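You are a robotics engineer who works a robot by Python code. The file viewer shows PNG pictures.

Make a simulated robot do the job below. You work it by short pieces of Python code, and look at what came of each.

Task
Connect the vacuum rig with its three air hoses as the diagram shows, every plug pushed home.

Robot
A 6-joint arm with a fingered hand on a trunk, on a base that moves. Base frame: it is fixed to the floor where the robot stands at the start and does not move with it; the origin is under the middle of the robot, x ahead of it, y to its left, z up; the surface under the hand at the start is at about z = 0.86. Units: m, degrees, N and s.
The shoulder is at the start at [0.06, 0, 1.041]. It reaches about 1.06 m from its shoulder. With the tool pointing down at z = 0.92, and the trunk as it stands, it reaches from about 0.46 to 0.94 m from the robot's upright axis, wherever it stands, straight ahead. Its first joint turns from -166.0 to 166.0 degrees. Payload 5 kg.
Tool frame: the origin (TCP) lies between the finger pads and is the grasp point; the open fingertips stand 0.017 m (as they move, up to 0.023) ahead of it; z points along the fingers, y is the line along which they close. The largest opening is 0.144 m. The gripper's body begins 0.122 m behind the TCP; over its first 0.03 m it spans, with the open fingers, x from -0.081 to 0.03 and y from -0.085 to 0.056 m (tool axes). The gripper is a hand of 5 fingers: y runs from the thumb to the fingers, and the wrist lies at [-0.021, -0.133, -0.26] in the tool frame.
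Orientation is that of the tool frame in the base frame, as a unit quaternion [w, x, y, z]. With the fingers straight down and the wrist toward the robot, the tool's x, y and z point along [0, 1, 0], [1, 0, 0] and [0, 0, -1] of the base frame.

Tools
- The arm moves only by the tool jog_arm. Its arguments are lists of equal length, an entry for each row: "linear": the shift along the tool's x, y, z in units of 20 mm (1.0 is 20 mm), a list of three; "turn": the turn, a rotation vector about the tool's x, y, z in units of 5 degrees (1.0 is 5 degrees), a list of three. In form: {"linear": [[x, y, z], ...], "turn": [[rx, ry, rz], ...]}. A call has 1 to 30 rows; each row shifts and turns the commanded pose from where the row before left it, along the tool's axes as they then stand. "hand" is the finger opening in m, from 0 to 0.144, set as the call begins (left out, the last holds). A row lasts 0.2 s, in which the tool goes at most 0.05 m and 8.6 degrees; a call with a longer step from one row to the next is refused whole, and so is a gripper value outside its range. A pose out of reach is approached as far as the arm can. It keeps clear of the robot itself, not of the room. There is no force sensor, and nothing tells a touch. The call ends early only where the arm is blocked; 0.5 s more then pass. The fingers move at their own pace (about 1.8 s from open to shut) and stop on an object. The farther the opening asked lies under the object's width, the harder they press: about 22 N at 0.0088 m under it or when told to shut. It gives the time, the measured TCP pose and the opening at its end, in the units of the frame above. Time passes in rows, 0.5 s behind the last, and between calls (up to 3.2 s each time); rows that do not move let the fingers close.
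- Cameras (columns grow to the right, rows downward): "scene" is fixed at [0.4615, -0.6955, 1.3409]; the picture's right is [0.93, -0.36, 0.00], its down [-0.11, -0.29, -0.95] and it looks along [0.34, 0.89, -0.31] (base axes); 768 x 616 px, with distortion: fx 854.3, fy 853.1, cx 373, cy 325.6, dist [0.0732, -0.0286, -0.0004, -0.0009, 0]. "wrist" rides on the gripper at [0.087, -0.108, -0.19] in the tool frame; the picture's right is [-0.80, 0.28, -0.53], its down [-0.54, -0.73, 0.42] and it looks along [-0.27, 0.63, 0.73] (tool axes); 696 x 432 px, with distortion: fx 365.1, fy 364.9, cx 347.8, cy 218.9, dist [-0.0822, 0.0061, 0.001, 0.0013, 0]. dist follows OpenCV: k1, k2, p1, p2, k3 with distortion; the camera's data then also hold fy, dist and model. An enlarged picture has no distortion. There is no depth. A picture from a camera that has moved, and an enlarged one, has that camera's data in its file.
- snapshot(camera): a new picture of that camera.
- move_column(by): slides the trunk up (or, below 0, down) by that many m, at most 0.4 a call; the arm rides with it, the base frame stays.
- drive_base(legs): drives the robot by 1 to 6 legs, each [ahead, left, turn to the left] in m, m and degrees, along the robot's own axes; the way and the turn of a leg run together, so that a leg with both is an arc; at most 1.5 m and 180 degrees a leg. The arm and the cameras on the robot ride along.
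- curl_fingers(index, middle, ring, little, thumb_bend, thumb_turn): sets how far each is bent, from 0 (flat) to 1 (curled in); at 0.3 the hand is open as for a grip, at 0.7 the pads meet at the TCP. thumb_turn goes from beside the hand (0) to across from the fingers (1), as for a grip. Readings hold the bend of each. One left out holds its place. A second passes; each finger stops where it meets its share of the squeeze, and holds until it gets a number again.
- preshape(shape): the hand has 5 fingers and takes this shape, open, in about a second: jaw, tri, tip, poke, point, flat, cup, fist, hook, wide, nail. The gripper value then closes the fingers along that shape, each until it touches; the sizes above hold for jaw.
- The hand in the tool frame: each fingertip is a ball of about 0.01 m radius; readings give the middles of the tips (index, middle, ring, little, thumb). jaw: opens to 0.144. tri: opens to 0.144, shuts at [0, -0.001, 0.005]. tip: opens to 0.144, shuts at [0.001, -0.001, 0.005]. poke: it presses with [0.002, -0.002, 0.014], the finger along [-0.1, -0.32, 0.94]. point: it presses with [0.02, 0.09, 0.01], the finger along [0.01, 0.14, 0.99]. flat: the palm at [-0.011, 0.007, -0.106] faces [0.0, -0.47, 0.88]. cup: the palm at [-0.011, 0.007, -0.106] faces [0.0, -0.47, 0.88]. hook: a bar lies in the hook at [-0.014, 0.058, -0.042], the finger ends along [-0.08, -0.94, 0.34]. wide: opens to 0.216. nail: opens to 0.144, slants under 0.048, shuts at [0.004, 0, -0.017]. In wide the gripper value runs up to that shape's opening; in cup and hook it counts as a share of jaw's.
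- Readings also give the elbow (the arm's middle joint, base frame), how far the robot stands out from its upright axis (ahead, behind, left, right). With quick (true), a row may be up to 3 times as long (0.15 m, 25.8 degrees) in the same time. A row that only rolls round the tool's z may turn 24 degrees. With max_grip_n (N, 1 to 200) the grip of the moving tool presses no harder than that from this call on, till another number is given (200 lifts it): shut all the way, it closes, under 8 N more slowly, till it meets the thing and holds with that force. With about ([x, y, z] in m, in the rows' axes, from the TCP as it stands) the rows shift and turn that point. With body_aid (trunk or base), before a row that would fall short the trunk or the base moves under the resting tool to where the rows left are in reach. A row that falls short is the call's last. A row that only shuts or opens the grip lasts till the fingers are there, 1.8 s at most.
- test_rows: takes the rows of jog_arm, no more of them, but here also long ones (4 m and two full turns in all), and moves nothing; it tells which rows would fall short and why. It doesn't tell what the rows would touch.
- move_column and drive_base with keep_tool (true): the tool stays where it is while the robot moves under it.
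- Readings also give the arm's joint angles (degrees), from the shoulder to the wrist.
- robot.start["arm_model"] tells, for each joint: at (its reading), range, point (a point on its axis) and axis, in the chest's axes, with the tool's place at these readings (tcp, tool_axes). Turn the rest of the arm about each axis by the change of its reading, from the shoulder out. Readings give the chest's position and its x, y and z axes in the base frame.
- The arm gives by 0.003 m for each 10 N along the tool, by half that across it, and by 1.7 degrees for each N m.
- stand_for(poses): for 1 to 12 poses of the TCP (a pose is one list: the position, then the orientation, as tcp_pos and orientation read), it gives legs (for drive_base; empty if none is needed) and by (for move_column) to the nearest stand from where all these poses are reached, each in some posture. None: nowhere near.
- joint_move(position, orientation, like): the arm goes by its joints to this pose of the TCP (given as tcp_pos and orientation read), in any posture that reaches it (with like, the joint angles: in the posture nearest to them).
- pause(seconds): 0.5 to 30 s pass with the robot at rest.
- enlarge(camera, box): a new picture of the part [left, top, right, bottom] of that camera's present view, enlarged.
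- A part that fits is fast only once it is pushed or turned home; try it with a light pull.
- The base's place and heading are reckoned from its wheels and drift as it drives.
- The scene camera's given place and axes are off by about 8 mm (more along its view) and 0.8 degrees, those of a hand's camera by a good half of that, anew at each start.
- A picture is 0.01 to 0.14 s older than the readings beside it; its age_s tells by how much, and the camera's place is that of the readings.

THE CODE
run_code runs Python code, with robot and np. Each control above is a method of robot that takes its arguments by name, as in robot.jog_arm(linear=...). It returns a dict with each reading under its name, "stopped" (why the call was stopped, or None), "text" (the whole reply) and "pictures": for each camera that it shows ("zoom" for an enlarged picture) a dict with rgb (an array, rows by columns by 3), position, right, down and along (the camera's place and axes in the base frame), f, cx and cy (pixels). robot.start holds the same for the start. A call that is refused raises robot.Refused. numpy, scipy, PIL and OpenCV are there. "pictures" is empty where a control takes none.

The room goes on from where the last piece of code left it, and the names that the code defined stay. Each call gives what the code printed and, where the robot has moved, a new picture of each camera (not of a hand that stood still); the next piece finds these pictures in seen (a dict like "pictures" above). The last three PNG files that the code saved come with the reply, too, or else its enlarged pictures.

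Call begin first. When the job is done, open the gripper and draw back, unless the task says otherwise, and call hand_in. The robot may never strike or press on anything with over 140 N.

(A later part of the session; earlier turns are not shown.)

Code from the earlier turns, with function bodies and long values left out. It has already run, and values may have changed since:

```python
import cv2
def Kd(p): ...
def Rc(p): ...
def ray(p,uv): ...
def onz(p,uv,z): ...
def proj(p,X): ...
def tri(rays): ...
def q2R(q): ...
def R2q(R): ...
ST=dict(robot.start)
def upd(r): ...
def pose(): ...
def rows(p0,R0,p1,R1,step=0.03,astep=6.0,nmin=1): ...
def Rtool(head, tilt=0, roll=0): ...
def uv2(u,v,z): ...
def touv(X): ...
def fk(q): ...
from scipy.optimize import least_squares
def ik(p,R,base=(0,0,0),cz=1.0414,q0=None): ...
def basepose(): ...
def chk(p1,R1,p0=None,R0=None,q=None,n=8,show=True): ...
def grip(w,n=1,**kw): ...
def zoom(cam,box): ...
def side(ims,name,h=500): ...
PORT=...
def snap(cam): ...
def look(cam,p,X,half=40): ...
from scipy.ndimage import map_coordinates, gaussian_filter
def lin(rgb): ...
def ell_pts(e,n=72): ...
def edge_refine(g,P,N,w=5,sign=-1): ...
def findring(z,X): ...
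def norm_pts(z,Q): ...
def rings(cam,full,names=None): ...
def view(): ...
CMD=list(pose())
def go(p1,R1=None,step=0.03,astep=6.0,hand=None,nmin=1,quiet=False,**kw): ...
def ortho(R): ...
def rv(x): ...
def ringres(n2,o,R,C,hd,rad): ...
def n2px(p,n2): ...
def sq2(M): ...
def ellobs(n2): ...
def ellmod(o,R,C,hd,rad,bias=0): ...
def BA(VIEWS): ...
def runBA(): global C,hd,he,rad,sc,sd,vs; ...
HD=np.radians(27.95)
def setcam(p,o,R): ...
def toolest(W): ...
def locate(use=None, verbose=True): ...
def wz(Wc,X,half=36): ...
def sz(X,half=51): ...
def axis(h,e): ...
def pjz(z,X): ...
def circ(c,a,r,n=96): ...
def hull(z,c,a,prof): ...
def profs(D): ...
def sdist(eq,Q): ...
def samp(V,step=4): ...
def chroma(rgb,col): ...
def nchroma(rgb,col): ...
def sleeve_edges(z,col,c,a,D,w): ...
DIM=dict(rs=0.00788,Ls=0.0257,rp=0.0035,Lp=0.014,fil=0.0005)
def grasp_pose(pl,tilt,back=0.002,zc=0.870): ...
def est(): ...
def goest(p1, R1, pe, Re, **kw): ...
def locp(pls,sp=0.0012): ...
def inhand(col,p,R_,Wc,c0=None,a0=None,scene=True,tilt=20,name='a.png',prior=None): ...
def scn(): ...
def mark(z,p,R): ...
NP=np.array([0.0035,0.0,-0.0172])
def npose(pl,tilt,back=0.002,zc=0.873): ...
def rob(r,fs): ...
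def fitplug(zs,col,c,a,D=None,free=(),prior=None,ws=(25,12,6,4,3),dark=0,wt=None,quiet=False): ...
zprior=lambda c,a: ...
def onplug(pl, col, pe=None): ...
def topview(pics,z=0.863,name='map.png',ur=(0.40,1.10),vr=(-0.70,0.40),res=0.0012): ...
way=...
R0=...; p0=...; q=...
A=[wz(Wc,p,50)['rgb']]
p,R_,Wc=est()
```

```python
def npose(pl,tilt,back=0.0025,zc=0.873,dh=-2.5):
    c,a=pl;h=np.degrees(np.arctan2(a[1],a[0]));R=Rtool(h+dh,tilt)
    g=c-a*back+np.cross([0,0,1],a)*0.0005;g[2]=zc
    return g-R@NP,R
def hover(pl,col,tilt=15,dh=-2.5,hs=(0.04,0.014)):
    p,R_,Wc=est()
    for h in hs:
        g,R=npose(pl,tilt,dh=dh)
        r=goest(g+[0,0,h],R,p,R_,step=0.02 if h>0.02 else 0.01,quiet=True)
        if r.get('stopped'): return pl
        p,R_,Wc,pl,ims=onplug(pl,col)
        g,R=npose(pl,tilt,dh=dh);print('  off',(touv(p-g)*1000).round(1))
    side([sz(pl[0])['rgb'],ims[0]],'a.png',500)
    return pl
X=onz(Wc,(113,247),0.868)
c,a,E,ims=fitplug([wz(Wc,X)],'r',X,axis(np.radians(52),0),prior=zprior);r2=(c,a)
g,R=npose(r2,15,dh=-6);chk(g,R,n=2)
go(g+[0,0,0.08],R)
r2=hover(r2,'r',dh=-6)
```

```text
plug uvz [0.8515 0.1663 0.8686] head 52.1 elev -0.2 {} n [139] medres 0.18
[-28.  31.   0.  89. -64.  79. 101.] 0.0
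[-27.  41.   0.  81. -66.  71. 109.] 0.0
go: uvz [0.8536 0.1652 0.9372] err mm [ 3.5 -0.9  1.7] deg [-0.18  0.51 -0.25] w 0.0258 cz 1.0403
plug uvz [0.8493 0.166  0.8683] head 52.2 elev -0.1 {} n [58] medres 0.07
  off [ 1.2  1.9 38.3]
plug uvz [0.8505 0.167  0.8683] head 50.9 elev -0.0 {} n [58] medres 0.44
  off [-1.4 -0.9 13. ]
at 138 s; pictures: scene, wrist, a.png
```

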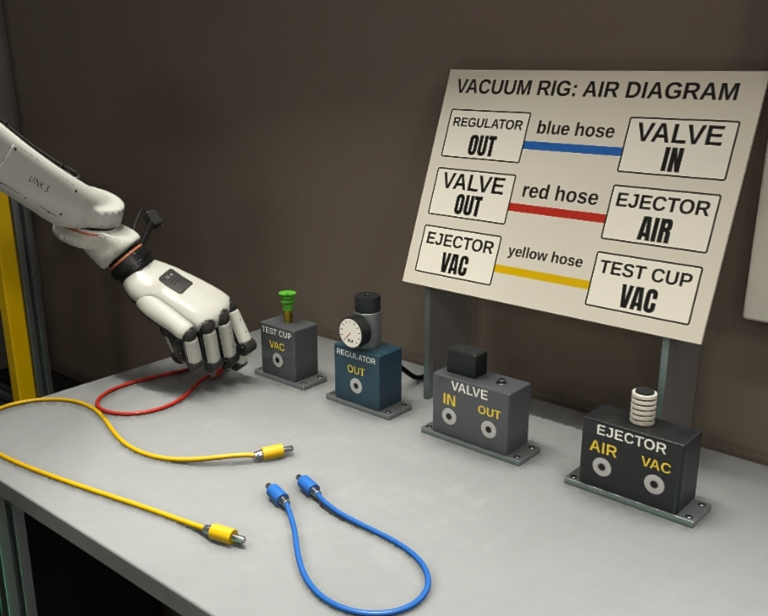

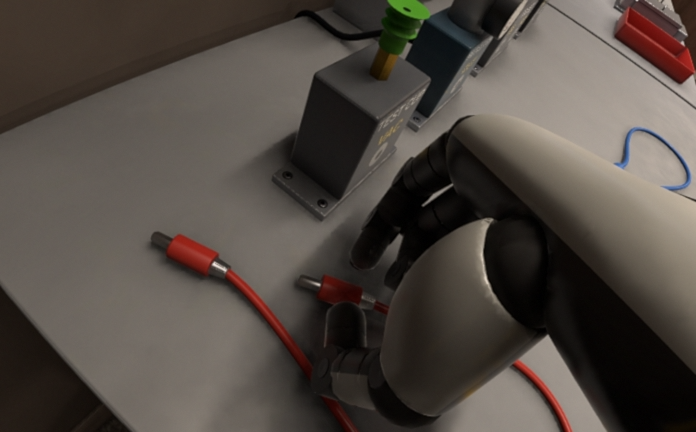

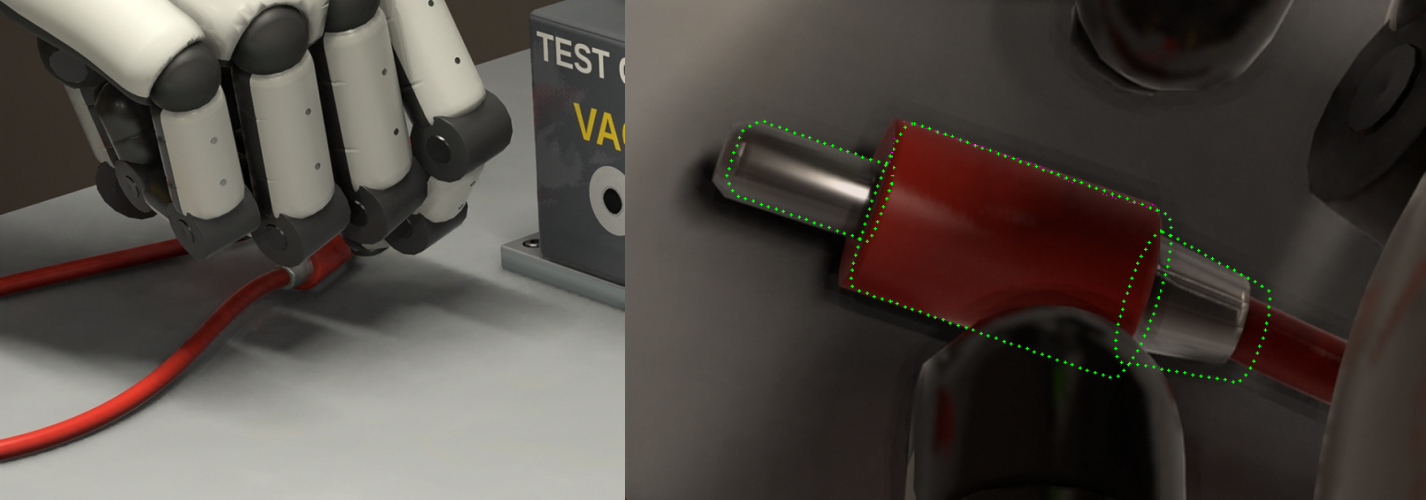

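```python
def sleeve_edges(z,col,c,a,D,w):
    pr=profs(D);V,eq=hull(z,c,a,pr['sl']);P,N=samp(V)
    keep=np.ones(len(P),bool)
    for k in ('pin','cone'):
        keep&=sdist(hull(z,c,a,pr[k])[1],P)>3
    h_,w_=z['rgb'].shape[:2];keep&=(P[:,0]>w)&(P[:,0]<w_-w)&(P[:,1]>w)&(P[:,1]<h_-w)
    P,N=P[keep],N[keep]
    im=cv2.GaussianBlur(z['rgb'].astype(np.float32),(0,0),0.8);nc=nchroma(im,col);th={'b':0.2,'y':0.3,'r':0.2}[col]
    s=np.arange(-w-3,w+3.01,0.25);Q=[];out=[]
    for p,n in zip(P,N):
        q=p+s[:,None]*n;v=map_coordinates(nc,[q[:,1],q[:,0]],order=1,mode='nearest')
        dv=v[:-24]-v[24:];dv2=v[6:-18]-v[18:-6];k=int(np.argmax(dv+dv2))
        if dv[k]<th: continue
        k+=12
        cs=np.array([map_coordinates(im[...,i],[q[k-12:k+13,1],q[k-12:k+13,0]],order=1,mode='nearest') for i in range(3)]).T
        ci,co=cs[0],cs[-1];d=ci-co
        if d@d<15**2: continue
        t=np.clip((cs-co)@d/(d@d),0,1)
        Q.append(p+n*(s[k-12]+0.25*(t.sum()-0.5)));out.append(co.mean())
    return np.array(Q).reshape(-1,2),np.array(out)
def onplug(pl,col,pe=None):
    p,R_,Wc=pe or est()
    c,a,E,ims=fitplug([wz(Wc,pl[0])],col,pl[0],pl[1],prior=zprior,dark=8,ws=(30,20,10,6,4))
    return p,R_,Wc,(c,a),ims
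def down(pl,col,tilt=15,dh=-2.5,press=0.002):
    p,R_,Wc,pl,ims=onplug(pl,col);g,R=npose(pl,tilt,dh=dh)
    goest(g+[0,0,0.002],R,p,R_,step=0.004,quiet=True)
    p,R_,Wc,pl,ims=onplug(pl,col);g,R=npose(pl,tilt,dh=dh);print('  off',(touv(p-g)*1000).round(1))
    goest(g+[0,0,-press],R,p,R_,step=0.003,quiet=True)
    p,R_,Wc,pl,ims=onplug(pl,col);print('  off',(touv(p-g)*1000).round(1),'plug in tool',(R_.T@(pl[0]-p)*1000).round(1),ST['fingertips'][0],ST['fingertips'][4])
    side(ims,'a.png',434);return pl
CT0=np.array([0.005,-0.001,-0.0125])
def wristfit(col,ct=None,at=None,tilt=15,name='b.png',pe=None,sig=0.001):
    p,R_,Wc=pe or est();t=np.radians(tilt)
    ct=CT0 if ct is None else ct;at=np.array([np.cos(t),-0.04,np.sin(t)]) if at is None else at
    c=p+R_@ct;a=R_@at;a/=np.linalg.norm(a)
    c,a,E,ims=fitplug([wz(Wc,c+a*0.006)],col,c,a,dark=8,ws=(30,20,10,6,4),quiet=True)
    ct=R_.T@(c-p);at=R_.T@a
    print('in tool',(ct*1000).round(2),'pitch %.1f yaw %.1f'%(np.degrees(np.arctan2(at[2],at[0])),np.degrees(np.arcsin(at[1]))),'w',ST['gripper_width'])
    if name: side(ims,name,434)
    return ct,at
r2=down(r2,'r',dh=-6)
grip(0.0,n=3,max_grip_n=5)
ct,at=wristfit('r')
go(CMD[0]+[0,0,0.016],step=0.006)
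grip(0.0,n=3,max_grip_n=14)
ct,at=wristfit('r',ct,at,name='c.png')
```

```text
plug uvz [0.8517 0.1677 0.8691] head 52.6 elev 0.2 {} n [106] medres 0.27
plug uvz [0.8515 0.1673 0.8697] head 52.5 elev 0.2 {} n [129] medres 0.45
  off [0.8 0.1 3.8]
plug uvz [0.8509 0.1684 0.8701] head 52.3 elev -0.0 {} n [149] medres 0.37
  off [-0.7  1.2 -1. ] plug in tool [  5.6   0.3 -14.6] [0.0037, 0.0225, -0.016] [0.0018, -0.0235, -0.018]
grip 0.0128 [0.74, 0.94, 0.96, 0.97, 0.51, 1.0] [[0.0048, 0.0146, -0.0157], [-0.0122, -0.0044, -0.0696], [-0.0352, -0.0106, -0.0805], [-0.0503, -0.0109, -0.0899], [0.0047, -0.0176, -0.0192]]
in tool [  7.    -3.84 -16.84] pitch 16.1 yaw -6.0 w 0.0128
go: uvz [0.8507 0.1675 0.8687] err mm [ 0.7  0.5 -0.8] deg [ 0.04 -0.01  0.02] w 0.0109 cz 1.0402
grip 0.0097 [0.74, 1.0, 1.0, 1.0, 0.51, 1.0] [[0.0047, 0.0142, -0.016], [-0.0121, -0.0033, -0.0818], [-0.0354, -0.0068, -0.0924], [-0.053, -0.0082, -0.0984], [0.0036, -0.0178, -0.0181]]
in tool [  7.46  -5.58 -18.15] pitch 29.0 yaw 0.2 w 0.0097
at 143 s; pictures: scene, wrist, a.png, b.png, c.png
```

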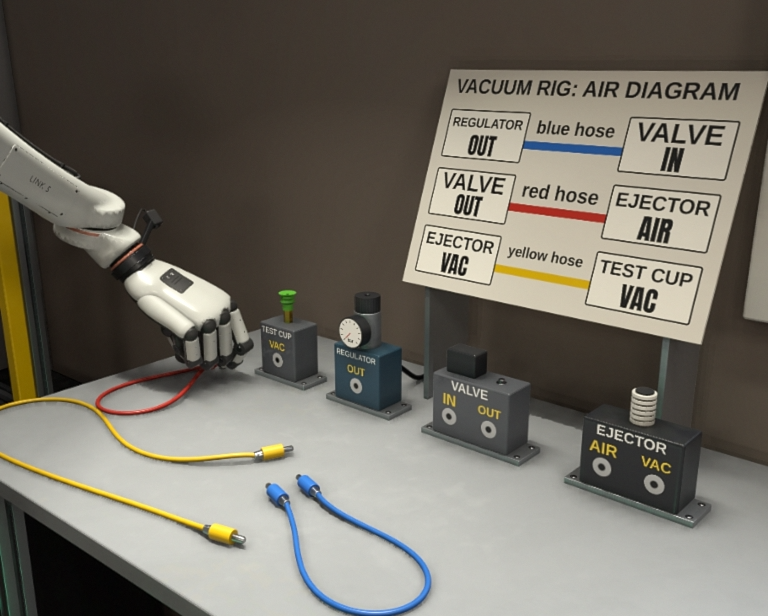

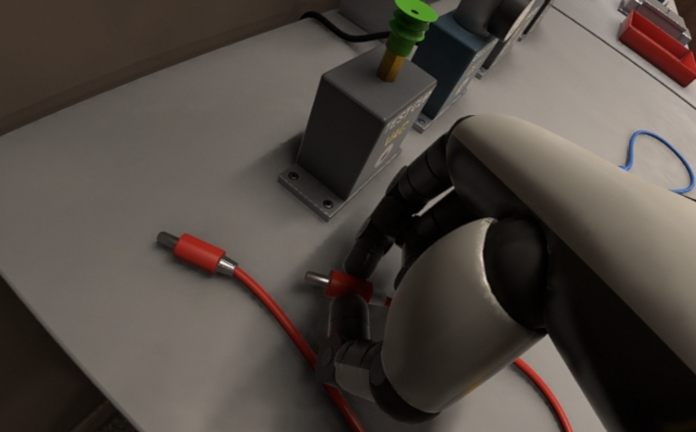

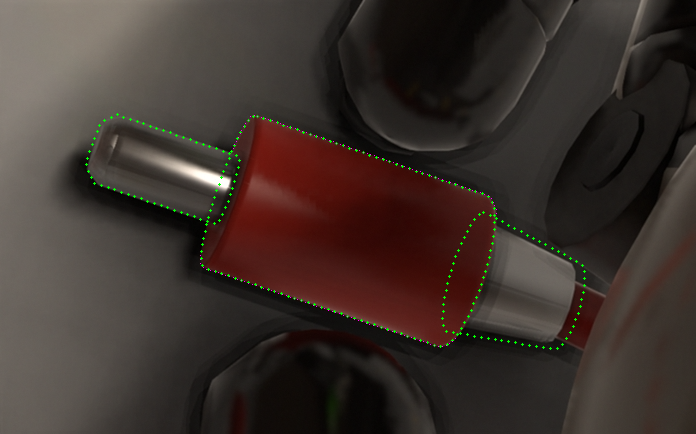

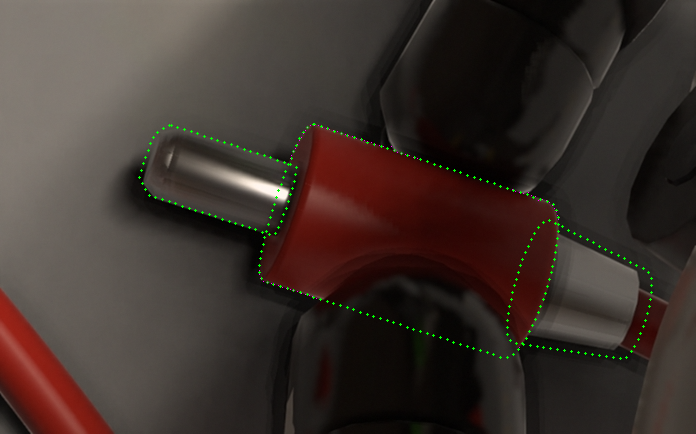

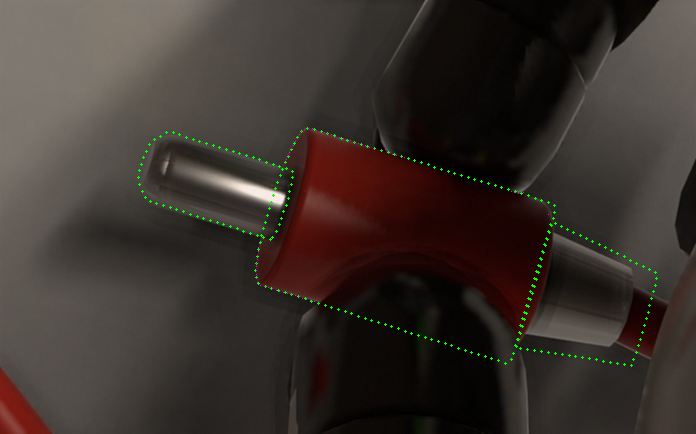

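```python
way=[(uv2(0.81,0.13,0.92),Rtool(25,15)),(uv2(0.79,0.0,0.94),Rtool(-15,15)),(uv2(0.79,-0.2,0.94),Rtool(-22,15))]
p0,R0=CMD;q=None
for a,b in way:
    q,e=chk(a,b,p0,R0,q,2);p0,R0=a,b
for a,b in way:
    r=go(a,b,step=0.015,astep=4)
    if r.get('stopped') or ST['gripper_width']<0.005: break
p,R_,Wc=est()
topview([Wc,scn()])
```

```text
[-28.  38.   0.  79. -66.  83. 109.] 0.0
[-27.  37.   0.  77. -68.  94. 110.] 0.0
[-22.  40.   0.  71. -70. 108. 112.] 0.0
[-16.  44.   0.  63. -73. 123. 113.] 0.0
[ -7.  42.   0.  66. -72. 118. 112.] 0.0
[  2.  43.   0.  65. -72. 114. 109.] 0.0
go: uvz [0.8098 0.1302 0.9203] err mm [-0.2  0.2  0.3] deg [-0.24 -0.13  0.38] w 0.0086 cz 1.0402
go: uvz [ 0.7904 -0.0004  0.939 ] err mm [ 0.4 -0.4 -1. ] deg [-0.13 -0.13  0.28] w 0.0092 cz 1.0402
go: uvz [ 0.7905 -0.1981  0.9392] err mm [ 0.5  1.9 -0.8] deg [-0.34 -0.15  0.34] w 0.0092 cz 1.0411
at 151 s; pictures: scene, wrist, map.png
```

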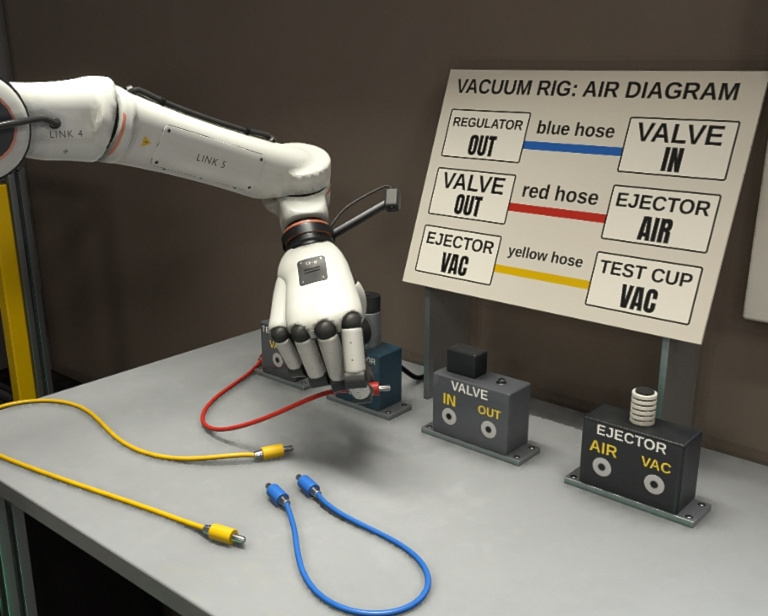

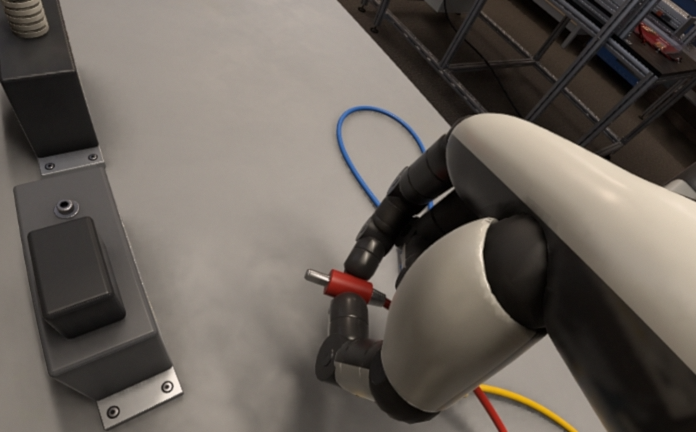

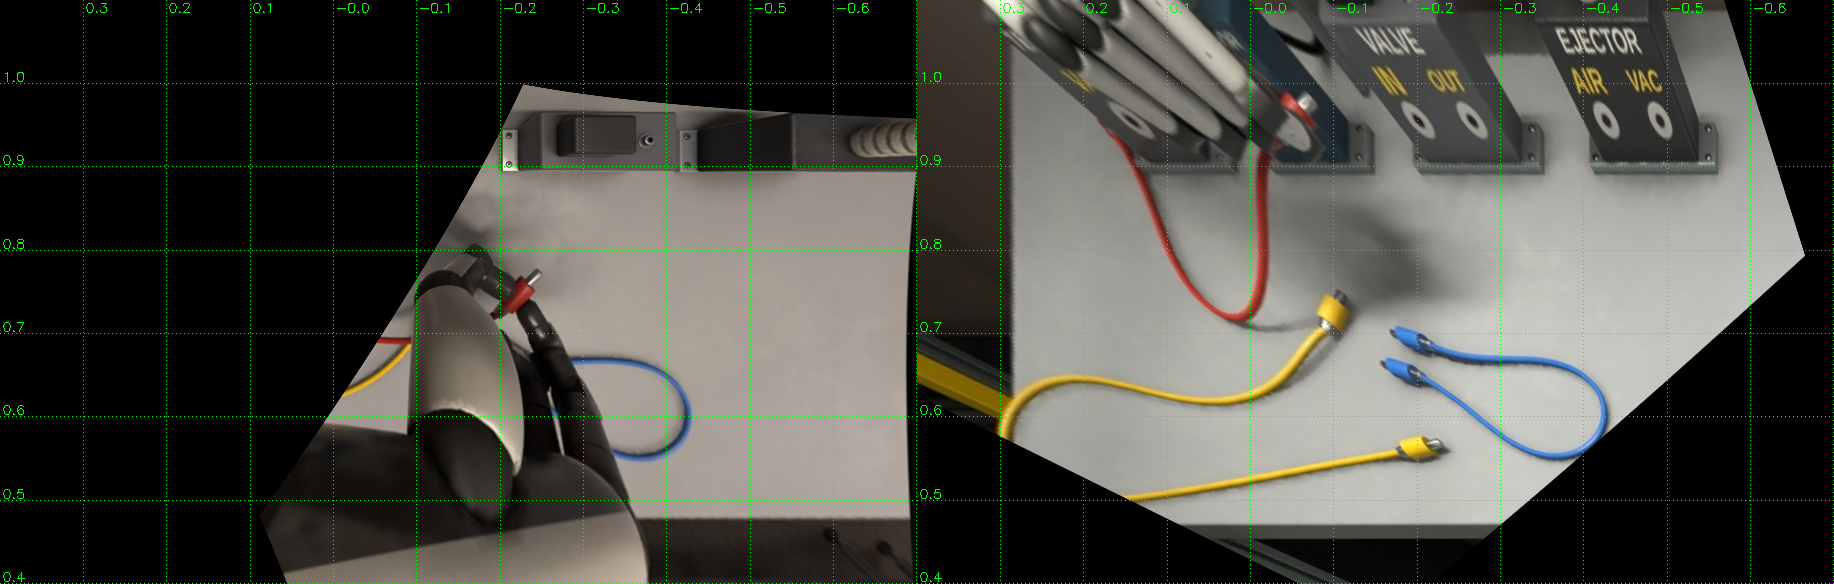

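```python
A=[sz(uv2(0.9,0.14,0.87),60)['rgb']]
r=go(uv2(0.80,-0.26,1.03),Rtool(-22,15),step=0.012)
A.append(sz(uv2(0.86,0.1,0.87),80)['rgb']);side(A,'a.png',500)
```

```text
go: uvz [ 0.8026 -0.2585  1.0288] err mm [ 2.6  1.5 -1.2] deg [0.1  0.24 0.48] w 0.0092 cz 1.041
at 154 s; pictures: scene, wrist, a.png
```

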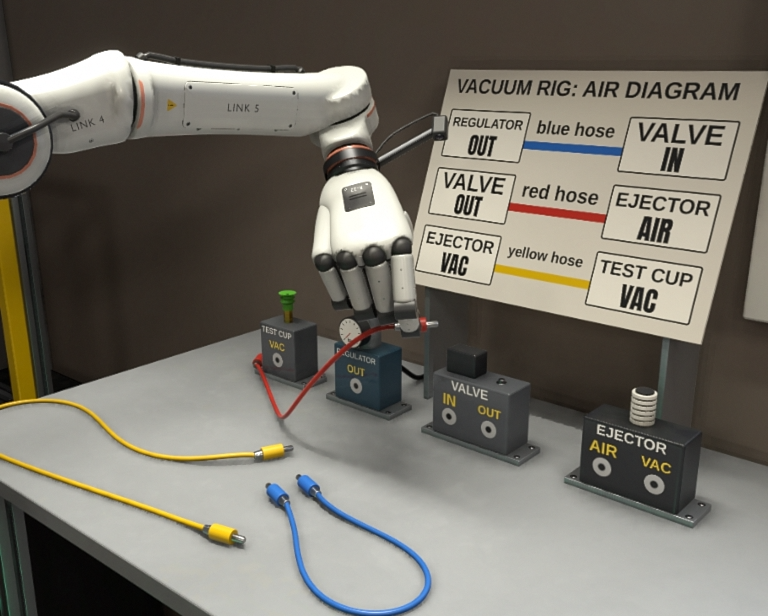

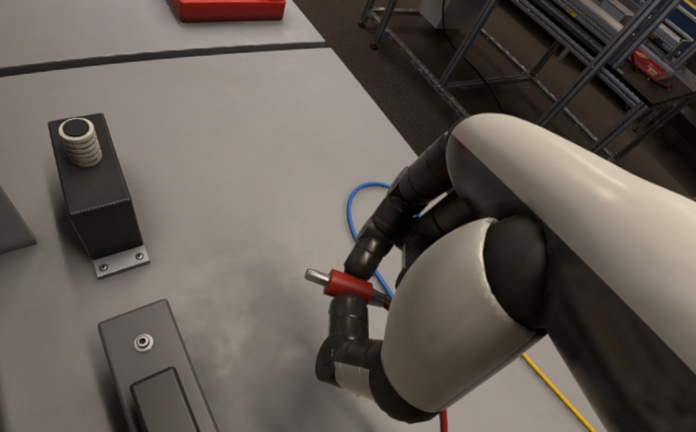

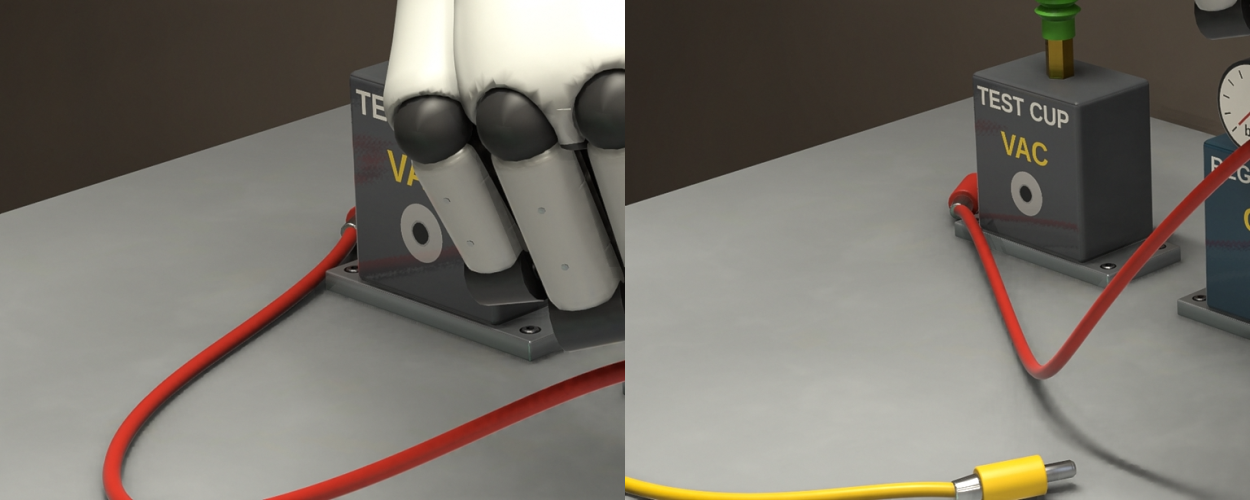

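```python
r=go(uv2(0.75,-0.30,1.03),Rtool(-22,15),step=0.01)
A=[sz(uv2(0.86,0.1,0.87),80)['rgb']]
r=go(uv2(0.76,-0.35,1.03),Rtool(-22,15),step=0.01)
A.append(sz(uv2(0.86,0.1,0.87),80)['rgb']);side(A,'a.png',500)
```

```text
go: uvz [ 0.751  -0.3021  1.029 ] err mm [ 1.  -2.1 -1. ] deg [-0.03  0.06  0.37] w 0.0091 cz 1.041
go: uvz [ 0.7616 -0.3507  1.0289] err mm [ 1.6 -0.7 -1.1] deg [-0.18  0.03  0.25] w 0.0094 cz 1.0407
at 158 s; pictures: scene, wrist, a.png
```

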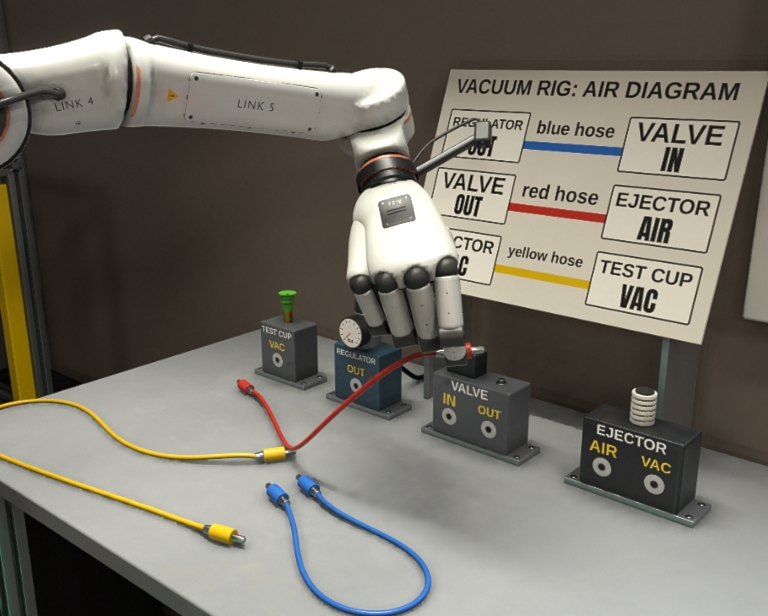

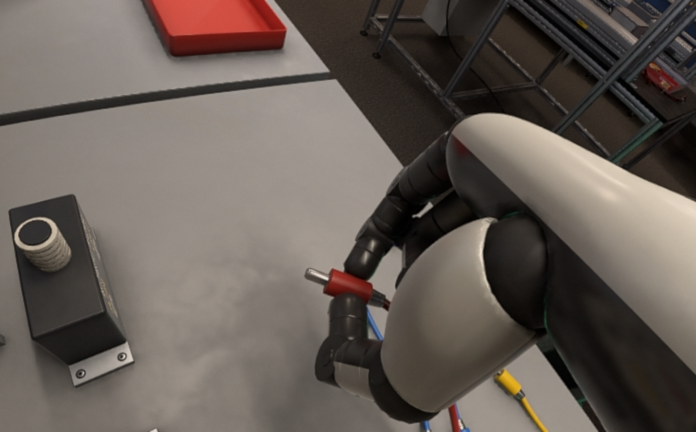

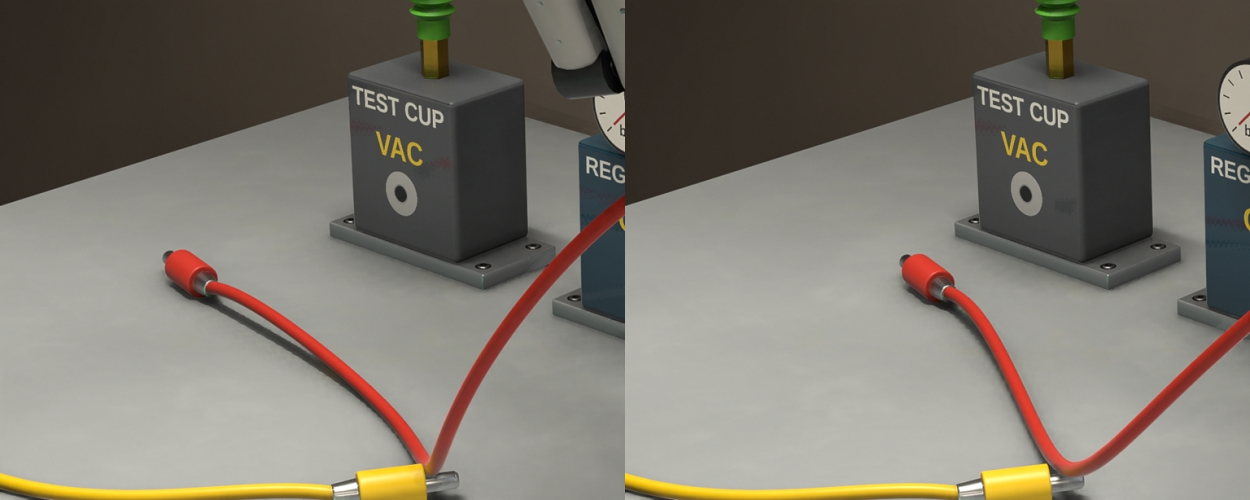

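```python
way=[(uv2(0.80,-0.46,1.0),Rtool(-22,15)),(uv2(0.79,-0.53,0.93),Rtool(-15,15))]
p0,R0=CMD;q=None
for a,b in way:
    q,e=chk(a,b,p0,R0,q,2);p0,R0=a,b
for a,b in way:
    r=go(a,b,step=0.012,astep=4)
    if r.get('stopped') or ST['gripper_width']<0.005: break
p,R_,Wc=est()
topview([scn()])
side([sz(p+R_@CT0)['rgb'],wz(Wc,p+R_@CT0)['rgb']],'a.png',500)
```

```text
[ 19.  48.   0.  46. -77. 116.  87.] 0.0
[ 22.  64.   0.  19. -84. 125.  72.] 0.0
[ 25.  61.   0.  30. -75. 110.  81.] 0.0
[ 28.  61.   0.  35. -70. 100.  84.] 0.0
go: uvz [ 0.8033 -0.4601  0.9987] err mm [ 3.3 -0.1 -1.3] deg [-0.26 -0.07  0.23] w 0.0086 cz 1.0407
go: uvz [ 0.7918 -0.5294  0.9329] err mm [1.8 0.6 2.9] deg [-0.12  0.28  0.24] w 0.0088 cz 1.0407
at 164 s; pictures: scene, wrist, map.png, a.png
```

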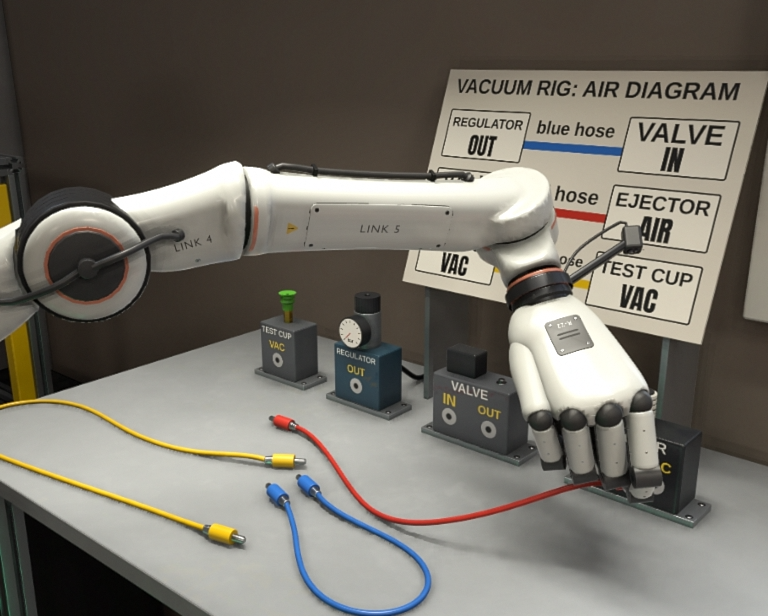

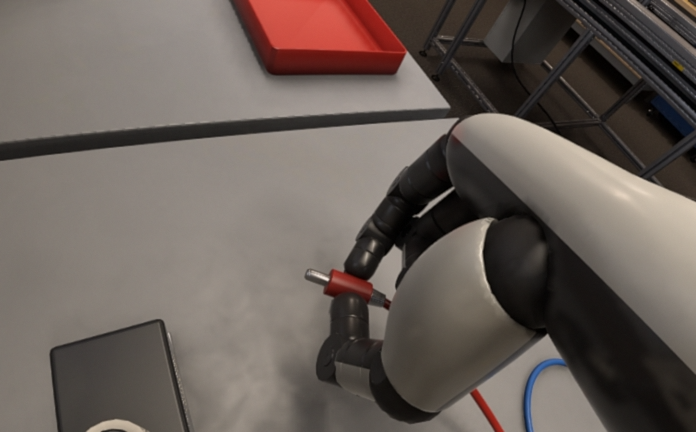

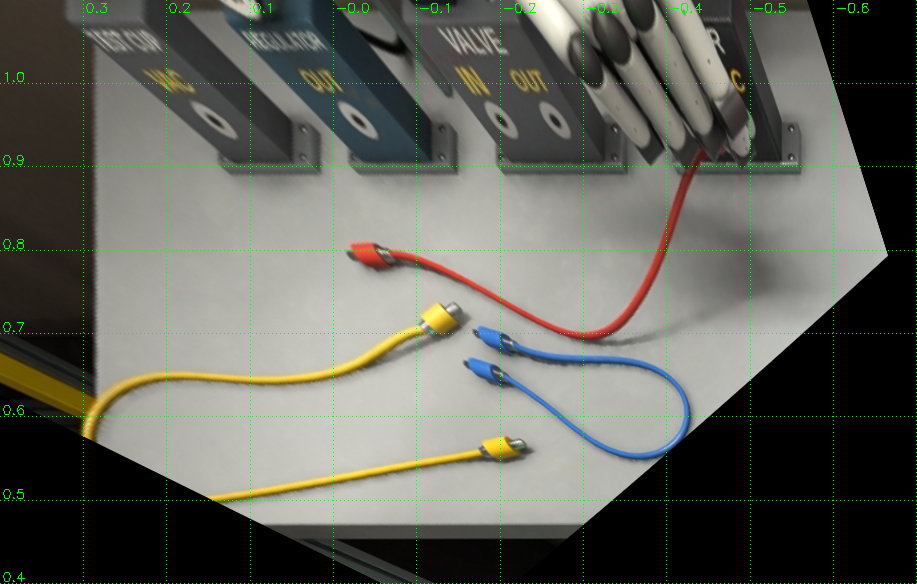

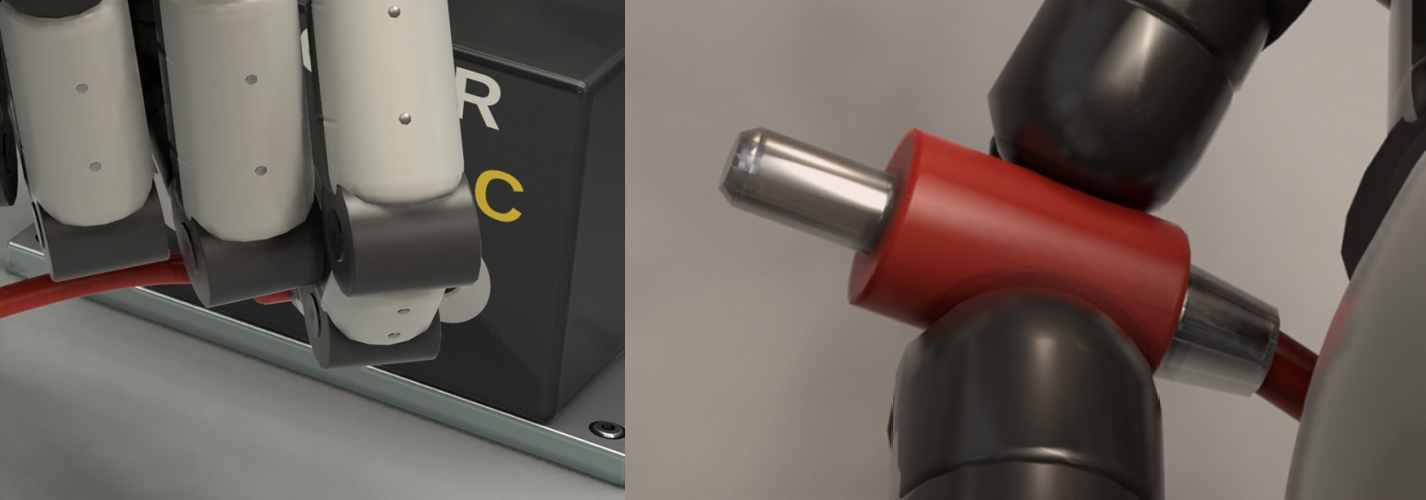

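```python
from scipy.ndimage import gaussian_filter
def pin_edges(z,c,a,D,w,part='pin'):
    pr=profs(D);V,eq=hull(z,c,a,pr[part]);P,N=samp(V)
    front=(z['position']-c)@a>0.0
    keep=sdist(hull(z,c,a,pr['sl'])[1],P)>4
    h_,w_=z['rgb'].shape[:2];keep&=(P[:,0]>w)&(P[:,0]<w_-w)&(P[:,1]>w)&(P[:,1]<h_-w)
    P,N=P[keep],N[keep];g=gaussian_filter(lin(z['rgb']),0.8);s=np.arange(-w,w+.01,0.25);Q=[]
    for p,n in zip(P,N):
        t=np.array([-n[1],n[0]]);v=np.mean([map_coordinates(g,[(p+k*t+s[:,None]*n)[:,1],(p+k*t+s[:,None]*n)[:,0]],order=1,mode='nearest') for k in(-1,0,1)],0)
        d=np.abs(np.gradient(v))*4;pk=np.where((d[1:-1]>=d[:-2])&(d[1:-1]>d[2:])&(d[1:-1]>max(2.5,0.3*d.max())))[0]+1
        if len(pk): Q.append(p+n*s[pk[-1]])
    return np.array(Q).reshape(-1,2)
def profs(D):
    L=D['Ls']/2;f=D['fil'];r=D['rs'];k=0.293*f;ch=D.get('ch',0.0012)
    return dict(sl=[(-L,r-f),(-L+k,r-k),(-L+f,r),(L-f,r),(L-k,r-k),(L,r-f)],
                pin=[(L,D['rp']),(L+D['Lp']-ch,D['rp']),(L+D['Lp'],D['rp']-ch*0.8)],
                cone=[(-L,0.006),(-L-0.010,0.0044)])
def fit2(zs,col,c,a,free=(),prior=None,soff=0.001,ws=(30,20,10,6,4,3),D=None,quiet=True,sig=1.0):
    # zs[0] wrist zoom; others scene zooms with a free offset
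    D=dict(D or DIM);nf=len(free);x=np.r_[c,np.arctan2(a[1],a[0]),np.arcsin(a[2]),[D[k] for k in free],np.zeros(3)];x0=x.copy()
    def un(x):
        E=dict(D);E.update({k:x[5+i] for i,k in enumerate(free)});return x[:3],axis(x[3],x[4]),E,x[-3:]
    for w in ws:
        c,a,E,o=un(x);Qs=[]
        for i,z in enumerate(zs):
            cc=c+(o if i else 0);Q,ob=sleeve_edges(z,col,cc,a,E,w)
            Qs.append((Q[ob>8],pin_edges(z,cc,a,E,min(w,6)) if w<=10 else np.zeros((0,2))))
        def f(x):
            c,a,E,o=un(x);r=[];pr=profs(E)
            for i,(z,(Q,Qp)) in enumerate(zip(zs,Qs)):
                cc=c+(o if i else 0)
                r.append(rob(sdist(hull(z,cc,a,pr['sl'])[1],Q),max(0.6,w/5))/sig)
                if len(Qp): r.append(rob(sdist(hull(z,cc,a,pr['pin'])[1],Qp),max(0.6,w/5))/sig)
            r+=[(x[:3]-x0[:3])/0.02,(x[3:5]-x0[3:5])/0.3,(x[5:5+nf]-x0[5:5+nf])/0.001,o/soff]
            if prior: r.append(prior(c,a))
            return np.concatenate(r)
        s=least_squares(f,x,x_scale=np.r_[[1e-3]*3,.05,.05,[1e-3]*(nf+3)]);x=s.x
    c,a,E,o=un(x);ims=[]
    if not quiet: print('  fit',{k:round(float(E[k])*1000,2) for k in free},'n',[(len(Q),len(Qp)) for Q,Qp in Qs],'med %.2f'%np.median(np.abs(s.fun)*sig),'soff',(o*1000).round(1))
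    for i,(z,(Q,Qp)) in enumerate(zip(zs,Qs)):
        im=z['rgb'].copy()
        for k,pr in profs(E).items():
            P,_=samp(hull(z,c+(o if i else 0),a,pr)[0],9)
            for q in P: cv2.circle(im,(int(round(q[0])),int(round(q[1]))),1,(0,255,0),-1)
        for q in np.vstack([Q,Qp]): cv2.circle(im,(int(round(q[0])),int(round(q[1]))),0,(255,0,255),-1)
        ims.append(im)
    return c,a,E,ims
def rep(p,R_,c,a,tag=''):
    ct=R_.T@(c-p);at=R_.T@a
    print(tag,'in tool',(ct*1000).round(2),'pitch %.1f yaw %.1f'%(np.degrees(np.arctan2(at[2],at[0])),np.degrees(np.arcsin(at[1]))),'tip',((ct+at*0.02685)*1000).round(2))
    return ct,at
a_,b_=uv2(0.74,-0.47,0.915),Rtool(-42,15);q,e=chk(a_,b_,n=2)
if e<0.01:
    go(a_,b_,step=0.012,astep=4)
    p,R_,Wc=est();c0=p+R_@CT0;a0=R_@np.array([np.cos(0.15),-0.04,np.sin(0.15)]);a0/=np.linalg.norm(a0)
    zw=wz(Wc,c0+a0*0.006);zs_=sz(c0+a0*0.01)
    c,a,E,ims=fit2([zw],'r',c0,a0,quiet=False);rep(p,R_,c,a,'wrist only')
    c,a,E,ims=fit2([zw,zs_],'r',c0,a0,free=('rs','Ls','rp','Lp'),quiet=False,soff=0.0007);ct,at=rep(p,R_,c,a,'both')
    side(ims,'a.png',600)
```

```text
[ 26.  62.   0.  35. -76. 113.  89.] 0.0
[ 25.  62.   0.  35. -80. 125.  95.] 0.0
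go: uvz [ 0.7432 -0.4708  0.9165] err mm [ 3.2 -0.8  1.5] deg [-0.13 -0.21  0.18] w 0.0085 cz 1.0406
  fit {} n [(100, 76)] med 0.49 soff [0. 0. 0.]
wrist only in tool [  6.51  -4.   -14.67] pitch 27.5 yaw 3.5 tip [30.28 -2.34 -2.28]
  fit {'rs': 7.91, 'Ls': 25.84, 'rp': 3.53, 'Lp': 13.86} n [(102, 78), (57, 48)] med 0.23 soff [-0.4  0.4  0.3]
both in tool [  5.45  -2.31 -11.87] pitch 13.1 yaw -4.6 tip [31.52 -4.45 -5.82]
at 166 s; pictures: scene, wrist, a.png
```

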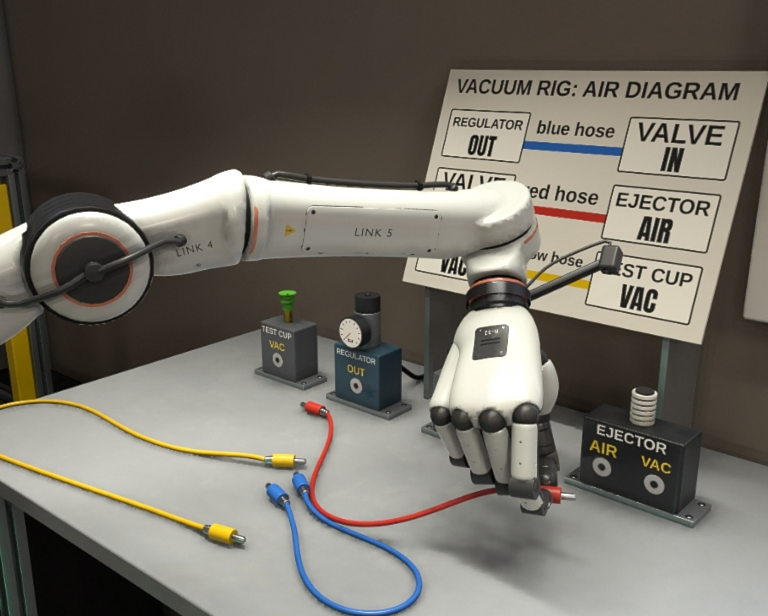

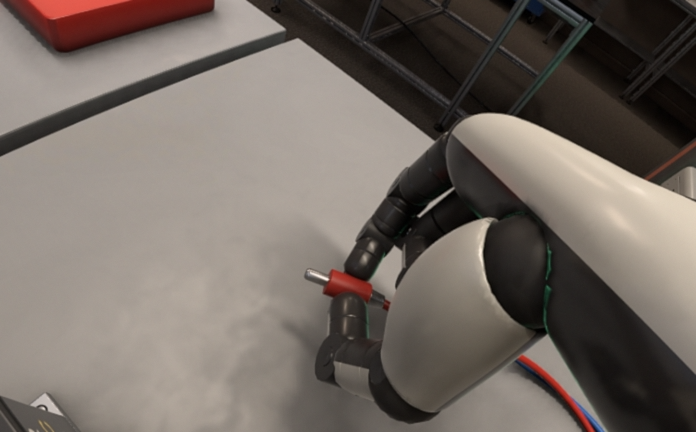

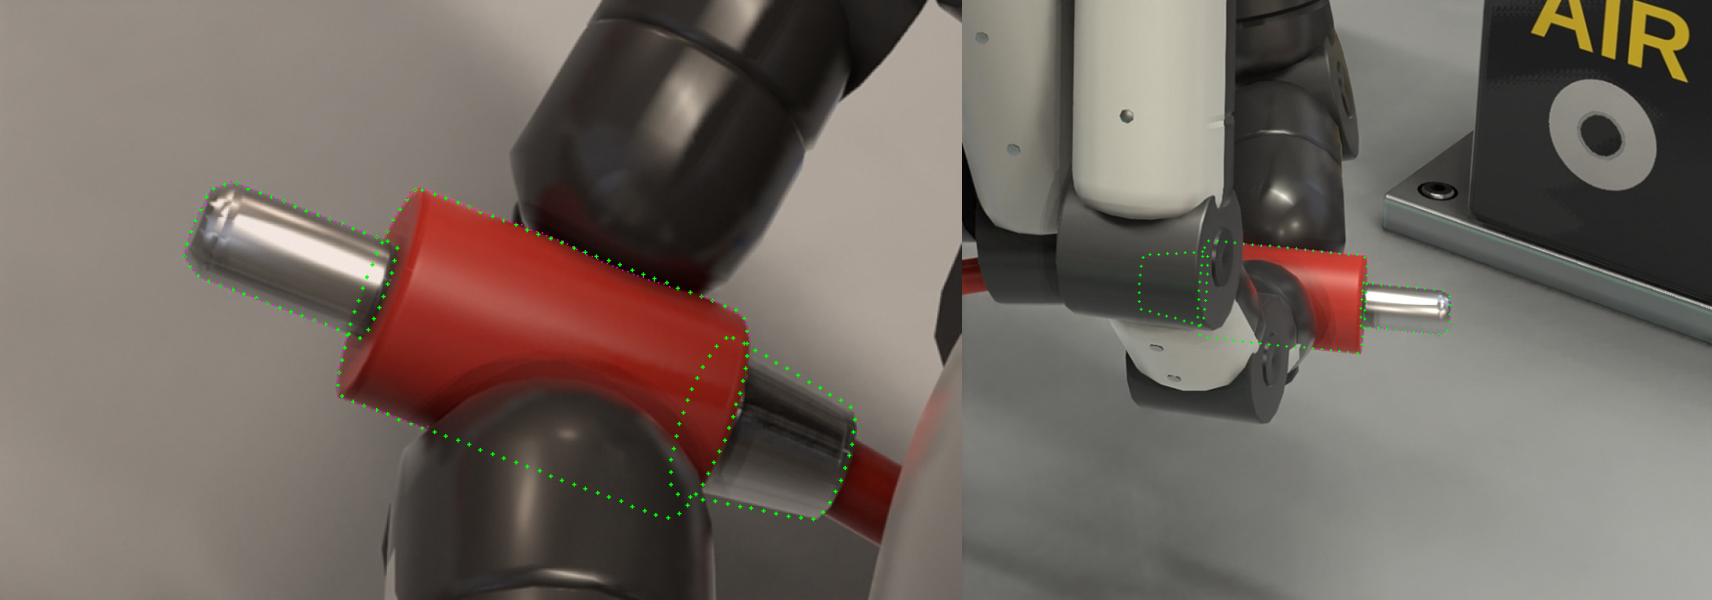

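```python
DIM=dict(rs=0.00791,Ls=0.02584,rp=0.00353,Lp=0.01386,fil=0.0005)
TIP=DIM['Ls']/2+DIM['Lp']
def present(col,ct,at,n=4,d=None):
    out=[];d=uv2(0.004,-0.004,0.002) if d is None else d
    for i in range(n):
        if i: go(CMD[0]+d,quiet=True)
        upd(robot.pause(seconds=0.5))
        p,R_,Wc=est();c0=p+R_@ct;a0=R_@at
        zw=wz(Wc,c0+a0*0.006);zs_=sz(c0+a0*0.01)
        c,a,E,ims=fit2([zw,zs_],col,c0,a0,soff=0.0007,sig=2.0);ct,at=rep(p,R_,c,a);out.append(np.r_[ct,at])
    side(ims,'a.png',500);m=np.mean(out,0);ct,at=m[:3],m[3:]/np.linalg.norm(m[3:])
    rep(np.zeros(3),np.eye(3),ct,at,'MEAN');print(ST['fingertips'][0],ST['fingertips'][4])
    c,a,E,ims=fit2([zw],col,p+R_@ct,R_@at,ws=(6,4,3));rep(p,R_,c,a,'wrist only')
    return ct,at
ct,at=present('r',ct,at,5)
```

```text
in tool [  5.33  -2.42 -11.59] pitch 13.3 yaw -5.2 tip [31.35 -4.88 -5.43]
 in tool [  5.34  -2.46 -11.65] pitch 13.3 yaw -5.3 tip [31.36 -4.92 -5.51]
 in tool [  5.57  -2.41 -12.08] pitch 13.0 yaw -4.5 tip [31.64 -4.52 -6.04]
 in tool [  5.42  -2.35 -11.8 ] pitch 13.1 yaw -5.5 tip [31.46 -4.9  -5.76]
 in tool [  5.43  -2.35 -11.8 ] pitch 13.1 yaw -5.5 tip [31.46 -4.9  -5.75]
MEAN in tool [  5.42  -2.4  -11.78] pitch 13.1 yaw -5.2 tip [31.46 -4.83 -5.7 ]
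[0.0049, 0.0132, -0.0164] [0.0032, -0.0175, -0.0184]
wrist only in tool [  5.35  -2.23 -11.58] pitch 13.0 yaw -5.5 tip [31.4  -4.8  -5.58]
at 172 s; pictures: scene, wrist, a.png
```

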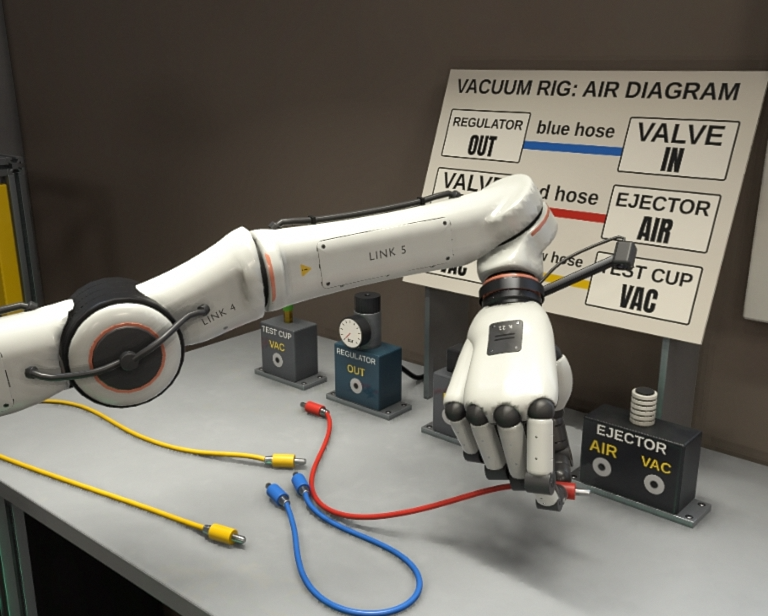

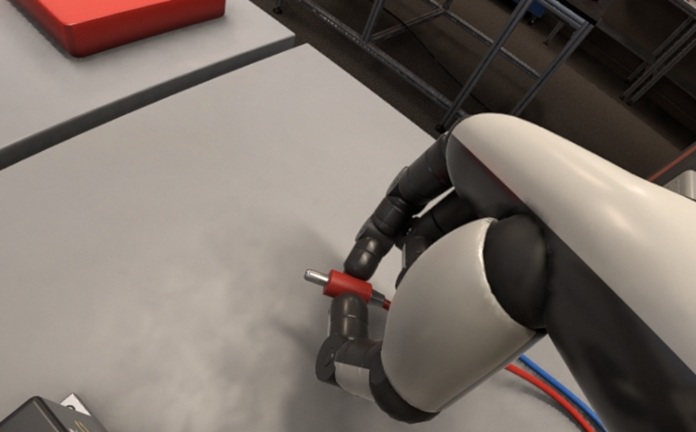

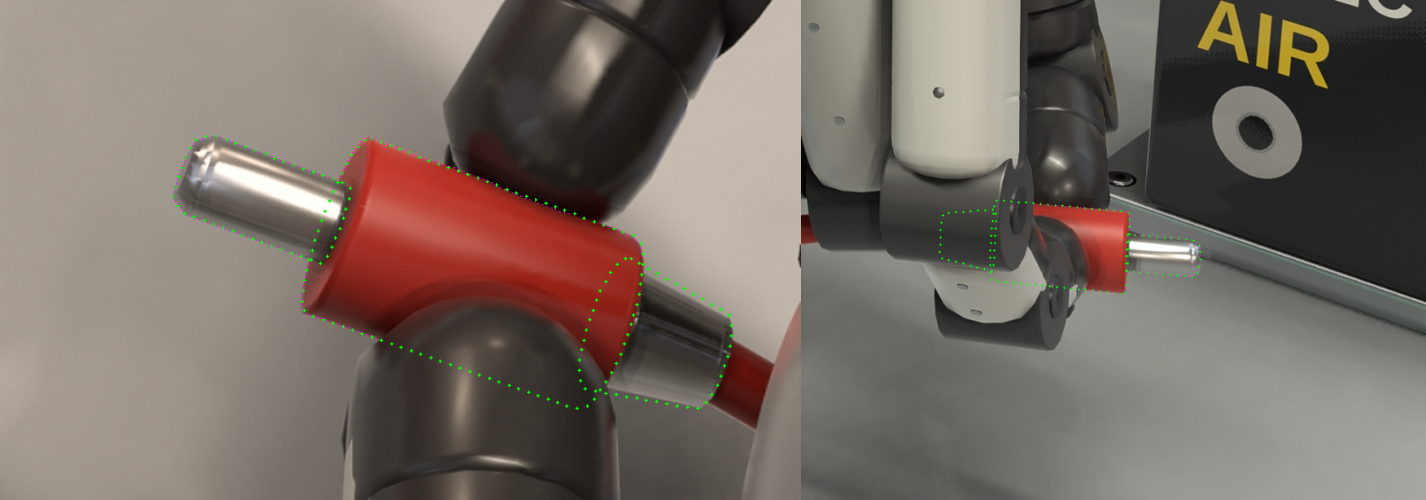

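```python
NRM=np.array([np.cos(HD),np.sin(HD),0])
def alignR(at,roll=0):
    # tool orientation that puts the held plug's axis on the port normal, closing line level
    e1=at/np.linalg.norm(at);e2=np.array([0,1.,0]);e2=e2-e1*(e1@e2);e2/=np.linalg.norm(e2);A=np.array([e1,e2,np.cross(e1,e2)]).T
    f1=NRM;f2=np.cross([0,0,-1.],f1);B=np.array([f1,f2,np.cross(f1,f2)]).T
    return rv(NRM*np.radians(roll))@B@A.T
def portpose(n,ct,at,gap,roll=0):
    R=alignR(at,roll);return PORT[n]-NRM*gap-R@(ct+at*TIP),R
a_,b_=portpose('air',ct,at,0.06);print(touv(a_))
way=[(uv2(0.76,-0.50,0.99),Rtool(-10,15)),(uv2(0.80,-0.58,0.99),Rtool(15,15)),(a_+uv2(0,-0.04,0.04),b_),(a_,b_)]
p0,R0=CMD;q=None;ok=True
for a,b in way:
    q,e=chk(a,b,p0,R0,q,2);p0,R0=a,b;ok&=e<0.01
if ok:
  for a,b in way:
    r=go(a,b,step=0.012,astep=4)
    if r.get('stopped') or ST['gripper_width']<0.005: break
  p,R_,Wc=locate()
  topview([scn()])
```

```text
[ 0.804  -0.4587  0.8838]
[ 26.  76.   0.   2. -94. 139.  60.] 0.072
[ 27.  73.   0.   2. -88. 132.  48.] 0.165
[ 31.  73.   0.   2. -74. 116.  46.] 0.142
[ 35.  73.   0.   2. -60. 100.  40.] 0.096
[ 32.  75.   0.   2. -62. 105.  36.] 0.196
[ 30.  77.   0.   2. -64. 110.  32.] 0.288
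[ 28.  78.   0.   2. -66. 113.  32.] 0.331
[ 27.  80.   0.   2. -68. 115.  33.] 0.372
at 172 s; pictures: none, as the robot has not moved
```

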